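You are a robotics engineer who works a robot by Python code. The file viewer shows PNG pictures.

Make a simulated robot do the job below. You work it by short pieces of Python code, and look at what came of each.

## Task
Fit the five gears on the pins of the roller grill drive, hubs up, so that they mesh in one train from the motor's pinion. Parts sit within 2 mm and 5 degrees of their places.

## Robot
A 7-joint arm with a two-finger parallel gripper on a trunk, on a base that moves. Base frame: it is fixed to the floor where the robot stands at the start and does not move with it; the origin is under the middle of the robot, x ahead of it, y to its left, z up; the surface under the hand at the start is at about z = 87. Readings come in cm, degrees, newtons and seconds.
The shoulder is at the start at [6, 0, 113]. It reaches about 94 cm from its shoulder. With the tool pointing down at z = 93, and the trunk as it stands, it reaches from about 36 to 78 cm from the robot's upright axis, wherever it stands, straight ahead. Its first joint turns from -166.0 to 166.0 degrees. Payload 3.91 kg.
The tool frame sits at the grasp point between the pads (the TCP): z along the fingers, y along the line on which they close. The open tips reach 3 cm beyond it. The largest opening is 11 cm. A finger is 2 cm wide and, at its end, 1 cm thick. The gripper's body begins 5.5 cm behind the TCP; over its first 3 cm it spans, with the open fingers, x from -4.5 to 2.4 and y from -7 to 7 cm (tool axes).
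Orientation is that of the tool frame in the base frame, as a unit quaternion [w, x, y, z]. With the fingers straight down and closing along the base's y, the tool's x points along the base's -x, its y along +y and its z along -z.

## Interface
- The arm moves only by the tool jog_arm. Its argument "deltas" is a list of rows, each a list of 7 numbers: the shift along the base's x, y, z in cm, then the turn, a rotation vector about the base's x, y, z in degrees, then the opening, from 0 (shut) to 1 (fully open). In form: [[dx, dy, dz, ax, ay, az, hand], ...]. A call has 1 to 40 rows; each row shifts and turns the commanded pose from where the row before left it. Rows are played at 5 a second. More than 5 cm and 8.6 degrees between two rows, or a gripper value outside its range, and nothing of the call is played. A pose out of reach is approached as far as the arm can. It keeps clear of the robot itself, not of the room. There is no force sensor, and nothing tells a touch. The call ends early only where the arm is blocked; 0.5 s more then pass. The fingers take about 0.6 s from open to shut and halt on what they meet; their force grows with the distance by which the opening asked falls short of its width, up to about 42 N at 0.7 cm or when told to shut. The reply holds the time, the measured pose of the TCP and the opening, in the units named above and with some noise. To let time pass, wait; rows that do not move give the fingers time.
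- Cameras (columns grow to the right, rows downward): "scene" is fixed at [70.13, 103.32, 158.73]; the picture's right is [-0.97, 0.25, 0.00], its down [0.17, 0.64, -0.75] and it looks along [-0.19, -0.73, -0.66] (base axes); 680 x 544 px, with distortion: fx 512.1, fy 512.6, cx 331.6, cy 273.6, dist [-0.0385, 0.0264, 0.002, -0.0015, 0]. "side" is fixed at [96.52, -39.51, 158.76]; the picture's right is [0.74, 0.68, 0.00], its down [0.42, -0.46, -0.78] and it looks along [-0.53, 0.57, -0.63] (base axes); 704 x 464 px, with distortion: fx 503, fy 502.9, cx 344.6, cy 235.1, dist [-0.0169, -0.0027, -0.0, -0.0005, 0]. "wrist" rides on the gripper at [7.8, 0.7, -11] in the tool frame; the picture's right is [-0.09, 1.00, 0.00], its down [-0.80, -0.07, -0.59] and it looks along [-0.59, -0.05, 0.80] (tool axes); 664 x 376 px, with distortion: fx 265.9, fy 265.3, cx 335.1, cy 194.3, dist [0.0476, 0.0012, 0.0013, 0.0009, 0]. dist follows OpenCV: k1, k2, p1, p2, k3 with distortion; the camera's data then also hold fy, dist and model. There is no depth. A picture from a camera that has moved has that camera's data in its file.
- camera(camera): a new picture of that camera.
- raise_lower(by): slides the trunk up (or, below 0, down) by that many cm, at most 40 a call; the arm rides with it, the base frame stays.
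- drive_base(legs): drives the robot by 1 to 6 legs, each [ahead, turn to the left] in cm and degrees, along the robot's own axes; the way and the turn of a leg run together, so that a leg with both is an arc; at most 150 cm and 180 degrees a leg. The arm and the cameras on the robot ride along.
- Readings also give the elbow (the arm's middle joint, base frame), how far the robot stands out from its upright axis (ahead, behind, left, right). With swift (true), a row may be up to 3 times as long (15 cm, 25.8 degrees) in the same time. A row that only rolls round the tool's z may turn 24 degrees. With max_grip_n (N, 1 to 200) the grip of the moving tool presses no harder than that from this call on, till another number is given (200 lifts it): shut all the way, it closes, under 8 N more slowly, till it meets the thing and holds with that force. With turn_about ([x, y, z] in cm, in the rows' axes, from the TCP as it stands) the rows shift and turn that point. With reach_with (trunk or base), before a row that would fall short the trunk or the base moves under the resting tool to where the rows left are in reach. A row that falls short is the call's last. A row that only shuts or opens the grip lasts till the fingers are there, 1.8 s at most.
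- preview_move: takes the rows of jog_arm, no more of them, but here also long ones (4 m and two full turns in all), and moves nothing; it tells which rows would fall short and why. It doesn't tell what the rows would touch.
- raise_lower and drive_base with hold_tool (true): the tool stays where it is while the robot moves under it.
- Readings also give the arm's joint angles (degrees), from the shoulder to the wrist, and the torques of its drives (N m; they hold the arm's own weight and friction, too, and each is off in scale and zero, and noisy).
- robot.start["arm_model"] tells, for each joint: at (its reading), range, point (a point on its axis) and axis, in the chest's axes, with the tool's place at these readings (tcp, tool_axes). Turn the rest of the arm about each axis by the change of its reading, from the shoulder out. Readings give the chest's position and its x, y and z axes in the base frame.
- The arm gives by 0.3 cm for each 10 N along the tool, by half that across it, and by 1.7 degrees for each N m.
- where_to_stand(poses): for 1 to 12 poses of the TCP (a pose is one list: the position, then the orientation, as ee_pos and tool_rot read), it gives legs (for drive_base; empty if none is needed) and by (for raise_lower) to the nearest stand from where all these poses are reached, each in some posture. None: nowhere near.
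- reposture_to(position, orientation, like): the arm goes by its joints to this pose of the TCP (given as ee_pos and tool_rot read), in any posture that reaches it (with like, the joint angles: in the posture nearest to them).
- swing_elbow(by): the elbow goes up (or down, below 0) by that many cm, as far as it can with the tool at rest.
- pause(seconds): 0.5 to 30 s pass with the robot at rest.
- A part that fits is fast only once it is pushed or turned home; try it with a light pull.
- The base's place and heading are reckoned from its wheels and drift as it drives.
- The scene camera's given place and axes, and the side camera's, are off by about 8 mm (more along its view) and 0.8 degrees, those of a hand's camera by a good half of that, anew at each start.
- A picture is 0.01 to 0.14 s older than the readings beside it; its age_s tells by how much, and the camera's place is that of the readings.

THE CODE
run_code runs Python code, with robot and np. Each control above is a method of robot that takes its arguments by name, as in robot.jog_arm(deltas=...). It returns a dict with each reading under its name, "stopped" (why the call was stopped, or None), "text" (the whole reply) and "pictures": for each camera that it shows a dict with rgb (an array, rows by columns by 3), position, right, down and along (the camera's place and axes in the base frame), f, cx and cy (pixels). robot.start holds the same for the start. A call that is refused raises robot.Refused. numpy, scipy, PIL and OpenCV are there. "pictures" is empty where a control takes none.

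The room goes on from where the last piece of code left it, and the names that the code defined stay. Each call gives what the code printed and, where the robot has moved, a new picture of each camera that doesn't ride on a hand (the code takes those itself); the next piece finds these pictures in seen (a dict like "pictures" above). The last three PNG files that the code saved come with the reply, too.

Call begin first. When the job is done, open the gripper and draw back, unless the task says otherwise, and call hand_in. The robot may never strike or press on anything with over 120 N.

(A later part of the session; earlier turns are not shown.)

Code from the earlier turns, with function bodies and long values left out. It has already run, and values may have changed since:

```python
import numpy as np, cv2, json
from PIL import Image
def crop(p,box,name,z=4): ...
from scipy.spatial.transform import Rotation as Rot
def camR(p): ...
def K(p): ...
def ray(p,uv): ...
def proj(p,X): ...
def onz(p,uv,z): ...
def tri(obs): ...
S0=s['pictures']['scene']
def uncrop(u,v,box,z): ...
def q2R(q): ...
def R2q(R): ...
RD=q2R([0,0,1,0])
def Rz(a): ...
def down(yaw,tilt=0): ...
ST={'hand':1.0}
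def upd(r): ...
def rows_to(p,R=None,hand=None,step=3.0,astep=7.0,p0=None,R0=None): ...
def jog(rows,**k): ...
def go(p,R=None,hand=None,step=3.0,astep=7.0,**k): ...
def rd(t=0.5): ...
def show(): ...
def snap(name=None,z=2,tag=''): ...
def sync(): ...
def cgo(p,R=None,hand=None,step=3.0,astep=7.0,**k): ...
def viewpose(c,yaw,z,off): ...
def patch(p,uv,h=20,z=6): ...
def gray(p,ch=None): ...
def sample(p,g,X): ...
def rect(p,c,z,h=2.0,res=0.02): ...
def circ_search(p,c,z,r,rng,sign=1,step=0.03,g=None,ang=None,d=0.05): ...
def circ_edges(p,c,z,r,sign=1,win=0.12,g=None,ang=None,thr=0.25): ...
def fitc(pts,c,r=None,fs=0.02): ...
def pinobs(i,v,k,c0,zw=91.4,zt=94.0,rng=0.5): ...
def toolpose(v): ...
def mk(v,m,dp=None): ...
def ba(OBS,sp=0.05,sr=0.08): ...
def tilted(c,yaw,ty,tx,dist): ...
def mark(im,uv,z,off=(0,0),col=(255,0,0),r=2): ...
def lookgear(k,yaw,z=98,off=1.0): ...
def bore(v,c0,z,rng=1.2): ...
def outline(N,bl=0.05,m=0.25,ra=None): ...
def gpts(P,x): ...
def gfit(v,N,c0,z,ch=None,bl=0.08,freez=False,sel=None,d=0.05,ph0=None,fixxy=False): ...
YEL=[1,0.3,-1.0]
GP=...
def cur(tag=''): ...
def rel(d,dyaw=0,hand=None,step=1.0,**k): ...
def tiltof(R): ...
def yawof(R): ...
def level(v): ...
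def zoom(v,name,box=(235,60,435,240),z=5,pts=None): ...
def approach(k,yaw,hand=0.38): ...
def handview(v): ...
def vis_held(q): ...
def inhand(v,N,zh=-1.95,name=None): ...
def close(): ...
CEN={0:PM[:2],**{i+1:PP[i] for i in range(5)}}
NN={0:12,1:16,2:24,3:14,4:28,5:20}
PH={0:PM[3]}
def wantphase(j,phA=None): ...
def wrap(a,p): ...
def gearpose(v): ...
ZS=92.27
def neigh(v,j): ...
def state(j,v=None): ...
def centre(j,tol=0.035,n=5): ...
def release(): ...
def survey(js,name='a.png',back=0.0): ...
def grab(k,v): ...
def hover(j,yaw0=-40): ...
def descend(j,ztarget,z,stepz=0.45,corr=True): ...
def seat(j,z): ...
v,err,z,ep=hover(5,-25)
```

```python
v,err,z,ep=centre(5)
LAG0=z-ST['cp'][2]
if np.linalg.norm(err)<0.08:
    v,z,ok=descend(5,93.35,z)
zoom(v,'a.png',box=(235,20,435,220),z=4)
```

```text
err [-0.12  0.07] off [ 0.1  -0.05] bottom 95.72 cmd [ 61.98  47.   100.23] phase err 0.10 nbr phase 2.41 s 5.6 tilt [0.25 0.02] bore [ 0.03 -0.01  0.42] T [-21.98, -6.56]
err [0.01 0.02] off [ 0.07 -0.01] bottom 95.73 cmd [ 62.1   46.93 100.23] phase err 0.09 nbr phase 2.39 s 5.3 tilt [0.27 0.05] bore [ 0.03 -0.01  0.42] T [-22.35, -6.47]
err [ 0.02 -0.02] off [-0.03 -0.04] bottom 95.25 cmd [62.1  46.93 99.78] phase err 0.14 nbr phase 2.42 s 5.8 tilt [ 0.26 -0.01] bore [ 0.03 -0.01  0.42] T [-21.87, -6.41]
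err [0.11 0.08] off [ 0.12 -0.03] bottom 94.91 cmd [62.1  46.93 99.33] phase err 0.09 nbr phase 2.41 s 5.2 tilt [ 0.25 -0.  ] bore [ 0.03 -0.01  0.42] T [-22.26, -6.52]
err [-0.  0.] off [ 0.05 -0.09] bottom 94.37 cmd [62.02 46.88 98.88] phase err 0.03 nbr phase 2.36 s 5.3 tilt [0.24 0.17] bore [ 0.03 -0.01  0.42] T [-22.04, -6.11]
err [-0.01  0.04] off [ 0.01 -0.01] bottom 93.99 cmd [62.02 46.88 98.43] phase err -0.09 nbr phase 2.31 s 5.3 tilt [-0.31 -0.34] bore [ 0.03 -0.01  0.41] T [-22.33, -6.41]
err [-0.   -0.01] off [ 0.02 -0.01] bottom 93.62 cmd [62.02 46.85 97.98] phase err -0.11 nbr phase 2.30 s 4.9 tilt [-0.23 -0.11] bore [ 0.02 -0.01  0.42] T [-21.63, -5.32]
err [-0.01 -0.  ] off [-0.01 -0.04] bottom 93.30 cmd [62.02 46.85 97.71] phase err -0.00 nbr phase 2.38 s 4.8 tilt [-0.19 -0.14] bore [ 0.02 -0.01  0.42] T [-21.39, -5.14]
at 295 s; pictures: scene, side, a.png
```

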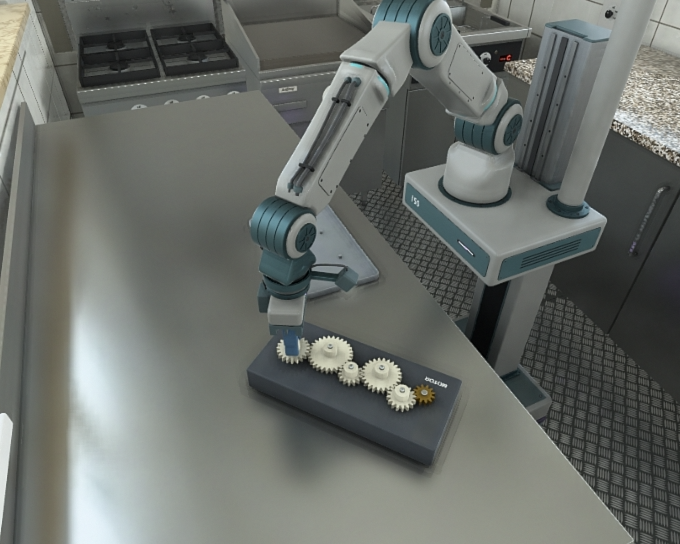

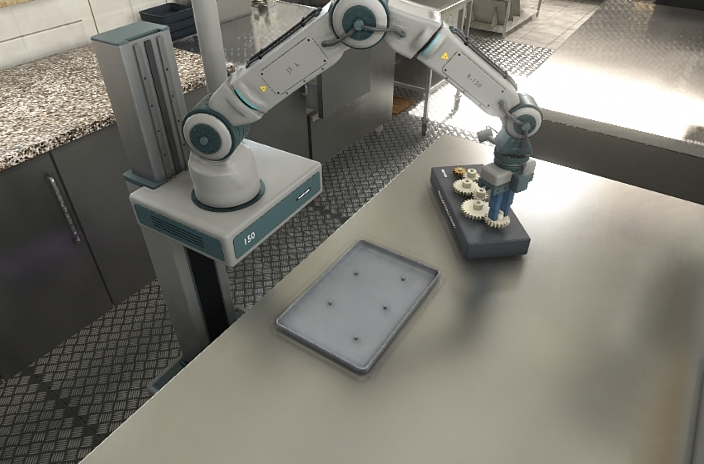

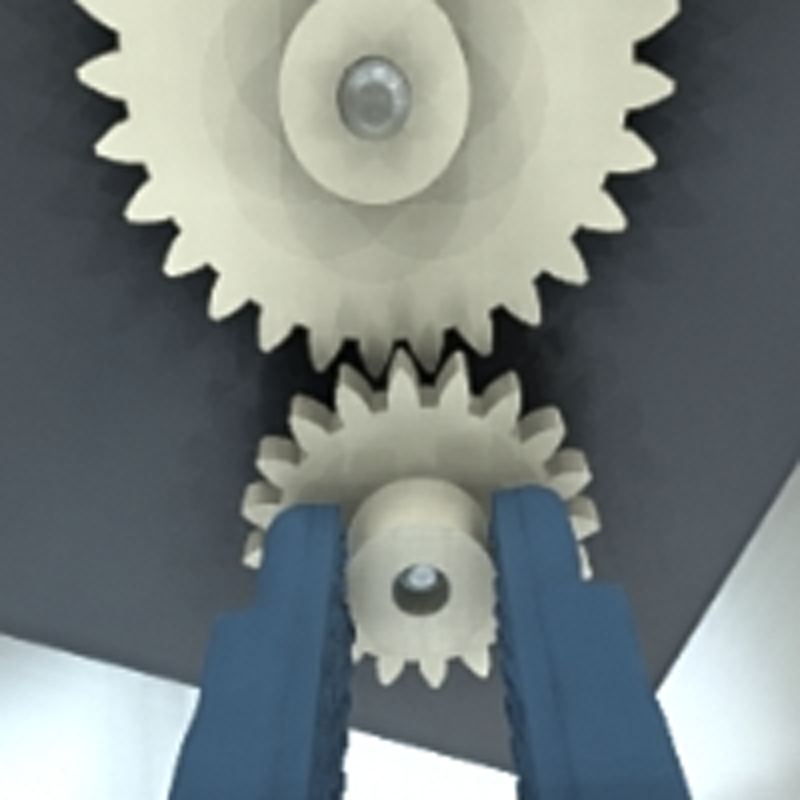

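```python
v,z,ok=seat(5,z);print(ok)
if ok:
    rel([0,0,2],step=2)
    cgo(viewpose([53.5,53.5],46,103,1.5),down(46))
    v=survey([0,1,2,3,4,5],'a.png')
    Image.fromarray(np.rot90(rect(v,[54,53.5],ZS+0.8,12,0.024))).save('b.png')
```

```text
err [ 0.01 -0.  ] off [ 0.01 -0.03] bottom 92.79 cmd [62.02 46.85 97.36] phase err 0.07 nbr phase 2.41 s 5.0 tilt [-0.33 -0.3 ] bore [ 0.02 -0.01  0.42] T [-22.8, -6.36]
err [0.01 0.02] off [0.01 0.01] bottom 92.52 cmd [62.02 46.85 97.01] phase err -0.01 nbr phase 2.37 s 4.8 tilt [-0.33 -0.29] bore [ 0.03 -0.02  0.44] T [-22.37, -6.35]
err [-0. -0.] off [ 0.02 -0.12] bottom 92.20 cmd [62.02 46.85 96.77] phase err -0.01 nbr phase 2.37 s 4.8 tilt [-0.11 -0.11] bore [ 0.01 -0.01  0.42] T [-21.47, -4.97]
after release bore in hand [0.06 0.07 0.44] w 3.66
3 off [ 0.1  -0.03] phase 14.43 s 1.2 free z 93.07 mesh err 0.04
4 off [ 0.09 -0.04] phase 2.39 s 5.9 free z 93.18 mesh err 0.22
5 off [ 0.07 -0.01] phase 1.99 s 6.7 free z 93.15 mesh err 0.25
True
0 off [0.02 0.08] phase 18.41 s 4.7 free z 93.34 mesh err None
1 off [0.01 0.1 ] phase 7.78 s 5.4 free z 93.38 mesh err -0.19
2 off [0.04 0.04] phase 3.09 s 7.0 free z 93.28 mesh err 0.23
3 off [0.09 0.04] phase 14.11 s 4.5 free z 93.46 mesh err -0.06
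4 off [0.09 0.01] phase 2.4 s 7.0 free z 93.21 mesh err 0.08
5 off [0.08 0.02] phase 2.05 s 6.3 free z 93.24 mesh err 0.33
at 307 s; pictures: scene, side, c.png, a.png, b.png
```

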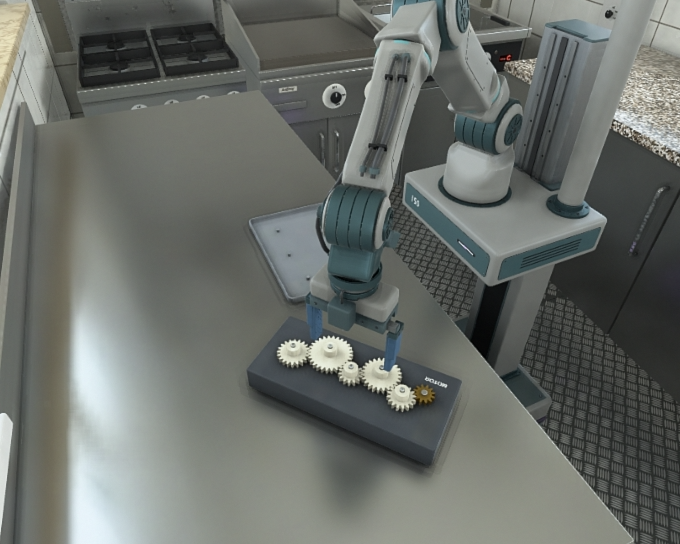

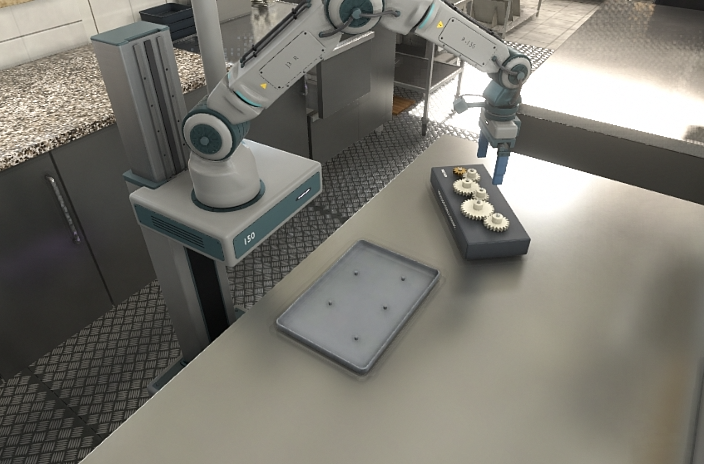

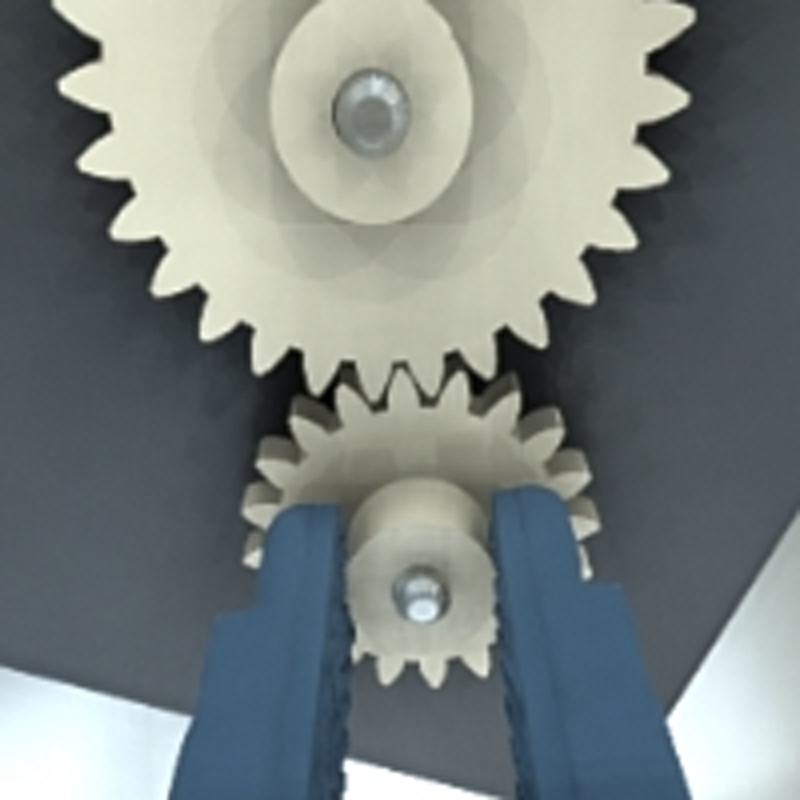

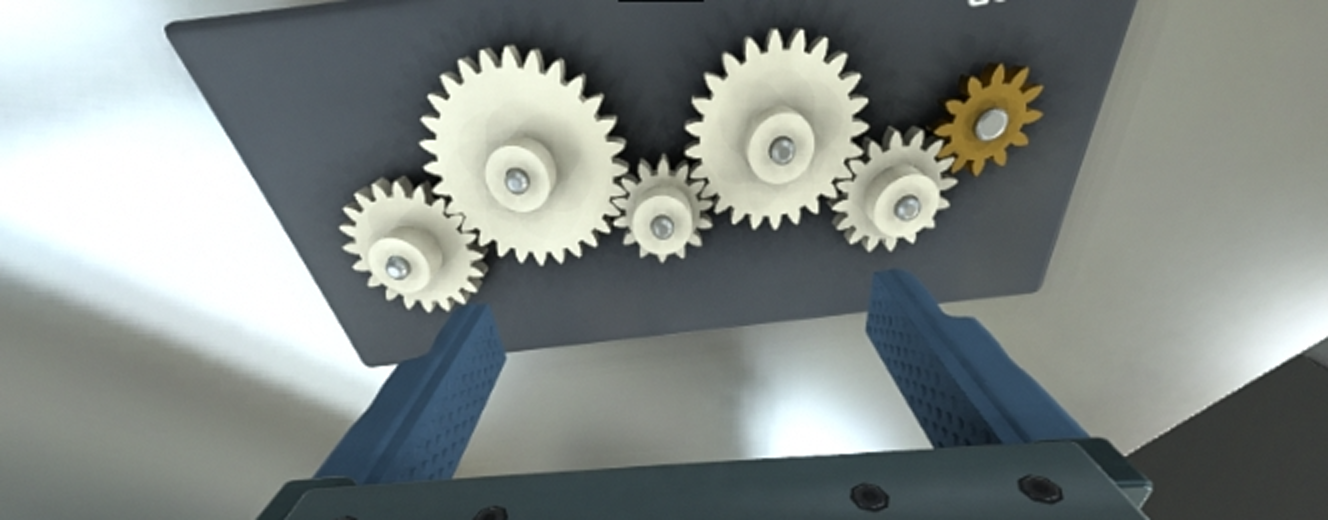

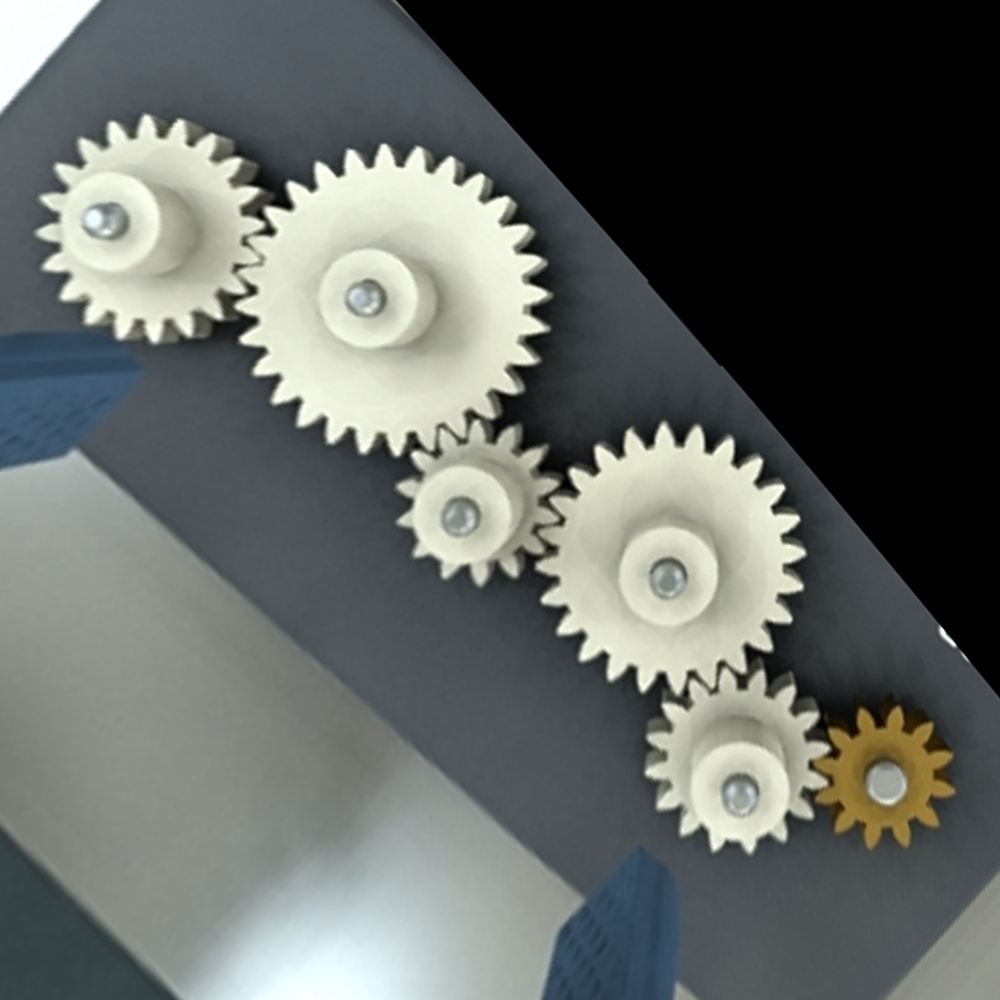

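```python
rel([0,0,3],step=2)
R=Rz(46)*Rot.from_euler('y',-25,degrees=True)*RD
p=np.array([54.0,53.5,93.0])-R.apply([0.5,0,14]);print(p)
print(robot.preview_move(deltas=rows_to(p,R,p0=ST['cp'],R0=ST['cR']))['text'])
cgo(p,R);v=cur('slant');crop(v,(130,40,530,200),'a.png',3.5)
for j in range(6):
    def sel(X):
        u=(X[:,:2]-CEN[j])@Rz(46).apply([1,0,0])[:2]
        ok=np.ones(len(X),bool) if NN[j]>=20 or j==0 else u<0.9
        for n in (j-1,j+1):
            if n in CEN: ok&=np.linalg.norm(X[:,:2]-CEN[n],axis=1)>NN[n]/8+0.3
        return ok.astype(float)
    x,s_=gfit(v,NN[j],CEN[j],ZS+0.8,ch=YEL if j==0 else None,sel=sel,ph0=PH[j])
    d=ray(v,proj(v,x[:3]));o=v['position'];t=((CEN[j]-o[:2])@d[:2])/(d[:2]@d[:2])
    print(j,'top z',round(o[2]+t*d[2],2),'s',round(s_,1),'view angle',round(np.degrees(np.arccos(-d[2]))))
cgo(ST['cp']+[0,0,4],down(30),step=2)
cgo([42,32,113],down(20));rd(1);show()
S1=robot.camera(camera='scene')['pictures']['scene'];D1=robot.camera(camera='side')['pictures']['side']
crop(np.hstack([S0['rgb'][190:480,230:480],S1['rgb'][190:480,230:480]]),(0,0,500,290),'b.png',3)
crop(D1,(420,150,540,270),'c.png',8)
```

```text
[ 50.2   49.57 105.9 ]
every row is in reach
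0 top z 93.14 s 3.9 view angle 44
1 top z 93.14 s 2.7 view angle 44
2 top z 93.1 s 6.1 view angle 38
3 top z 93.08 s 2.2 view angle 41
4 top z 93.08 s 6.2 view angle 39
5 top z 93.06 s 4.8 view angle 47
p [ 42.53  32.01 112.59] rpy [ 0.04  0.23 20.28] w 10.98 J [-5.6, 1.5, 18.3, 124.3, -0.5, 54.4, 14.2] T [-0.35, -8.83, 0.11, -6.37, -0.09, 0.06, 0.0] chest [7.24, 11.27, 112.51]
at 314 s; pictures: scene, side, a.png, b.png, c.png
```

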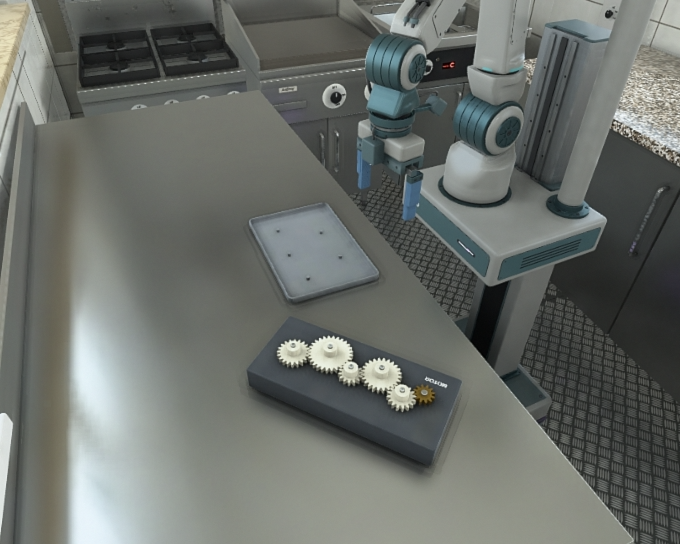

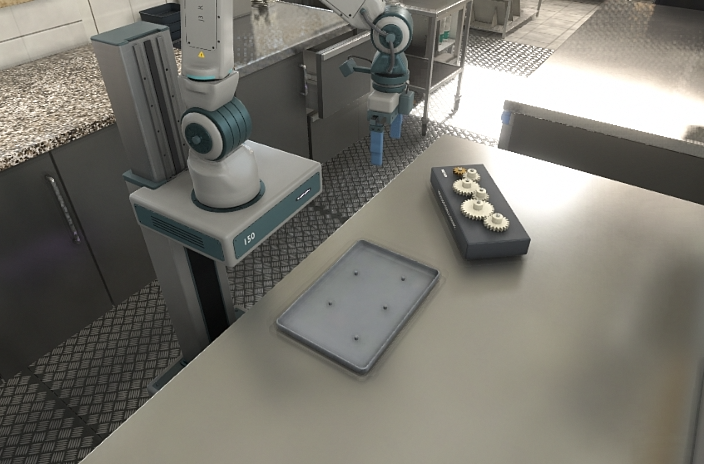

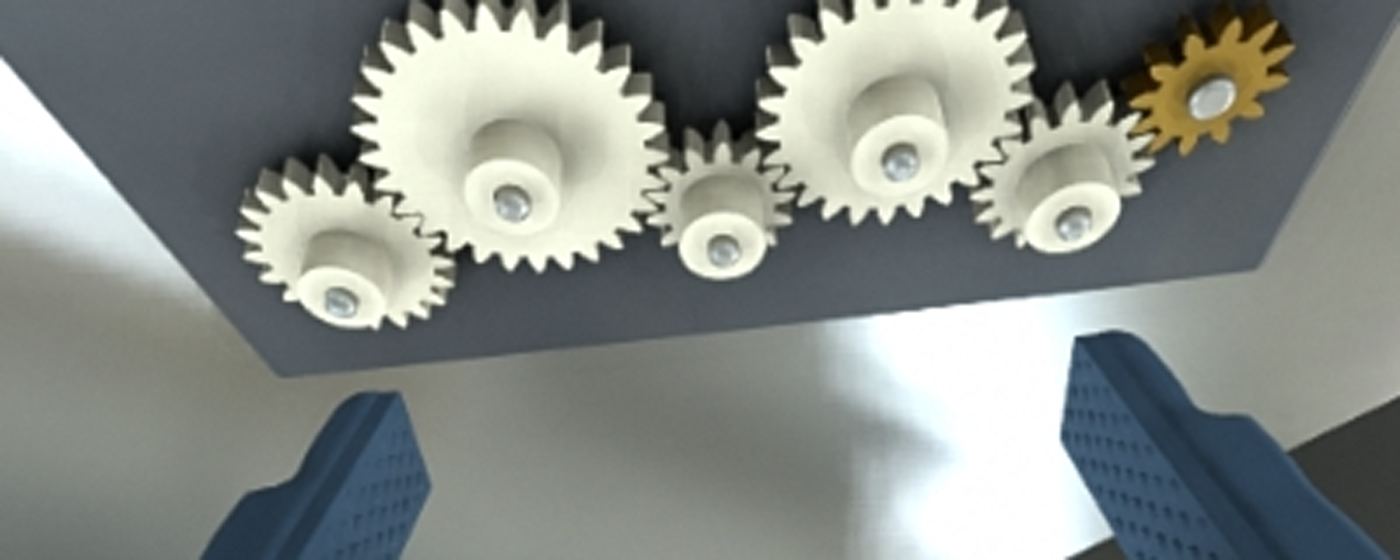

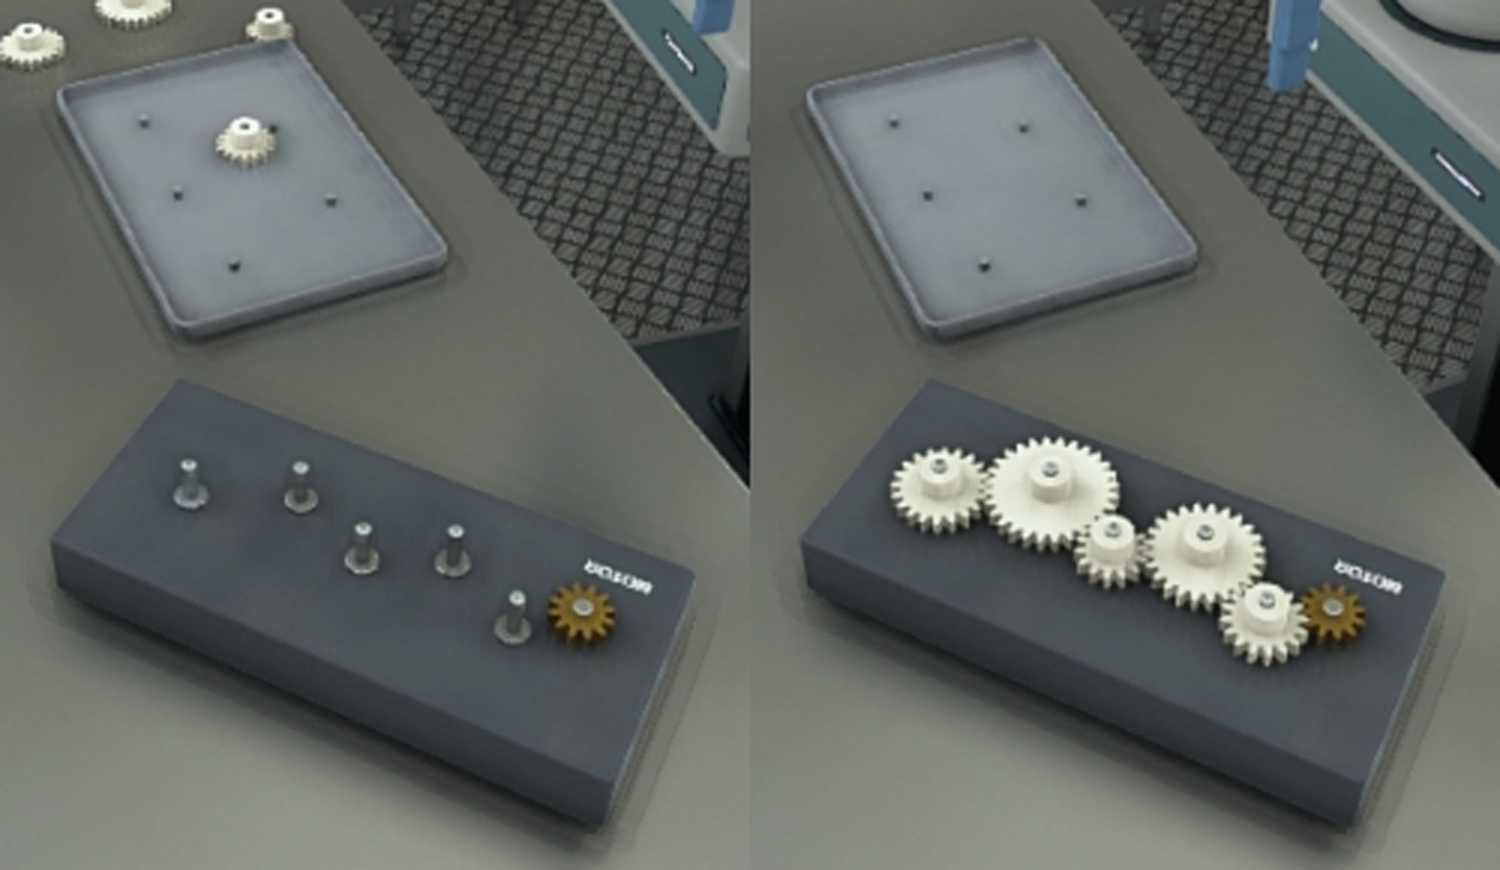

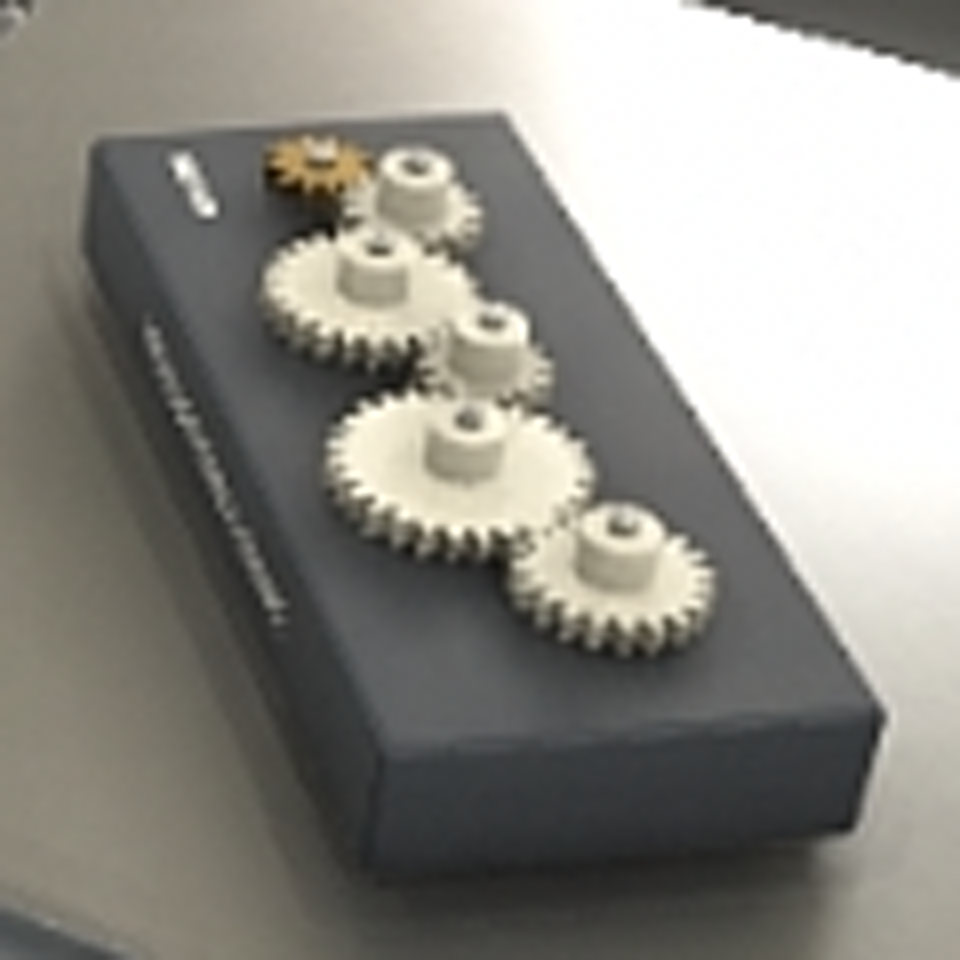

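Request:
hand_in()

```text
Handed in.
```

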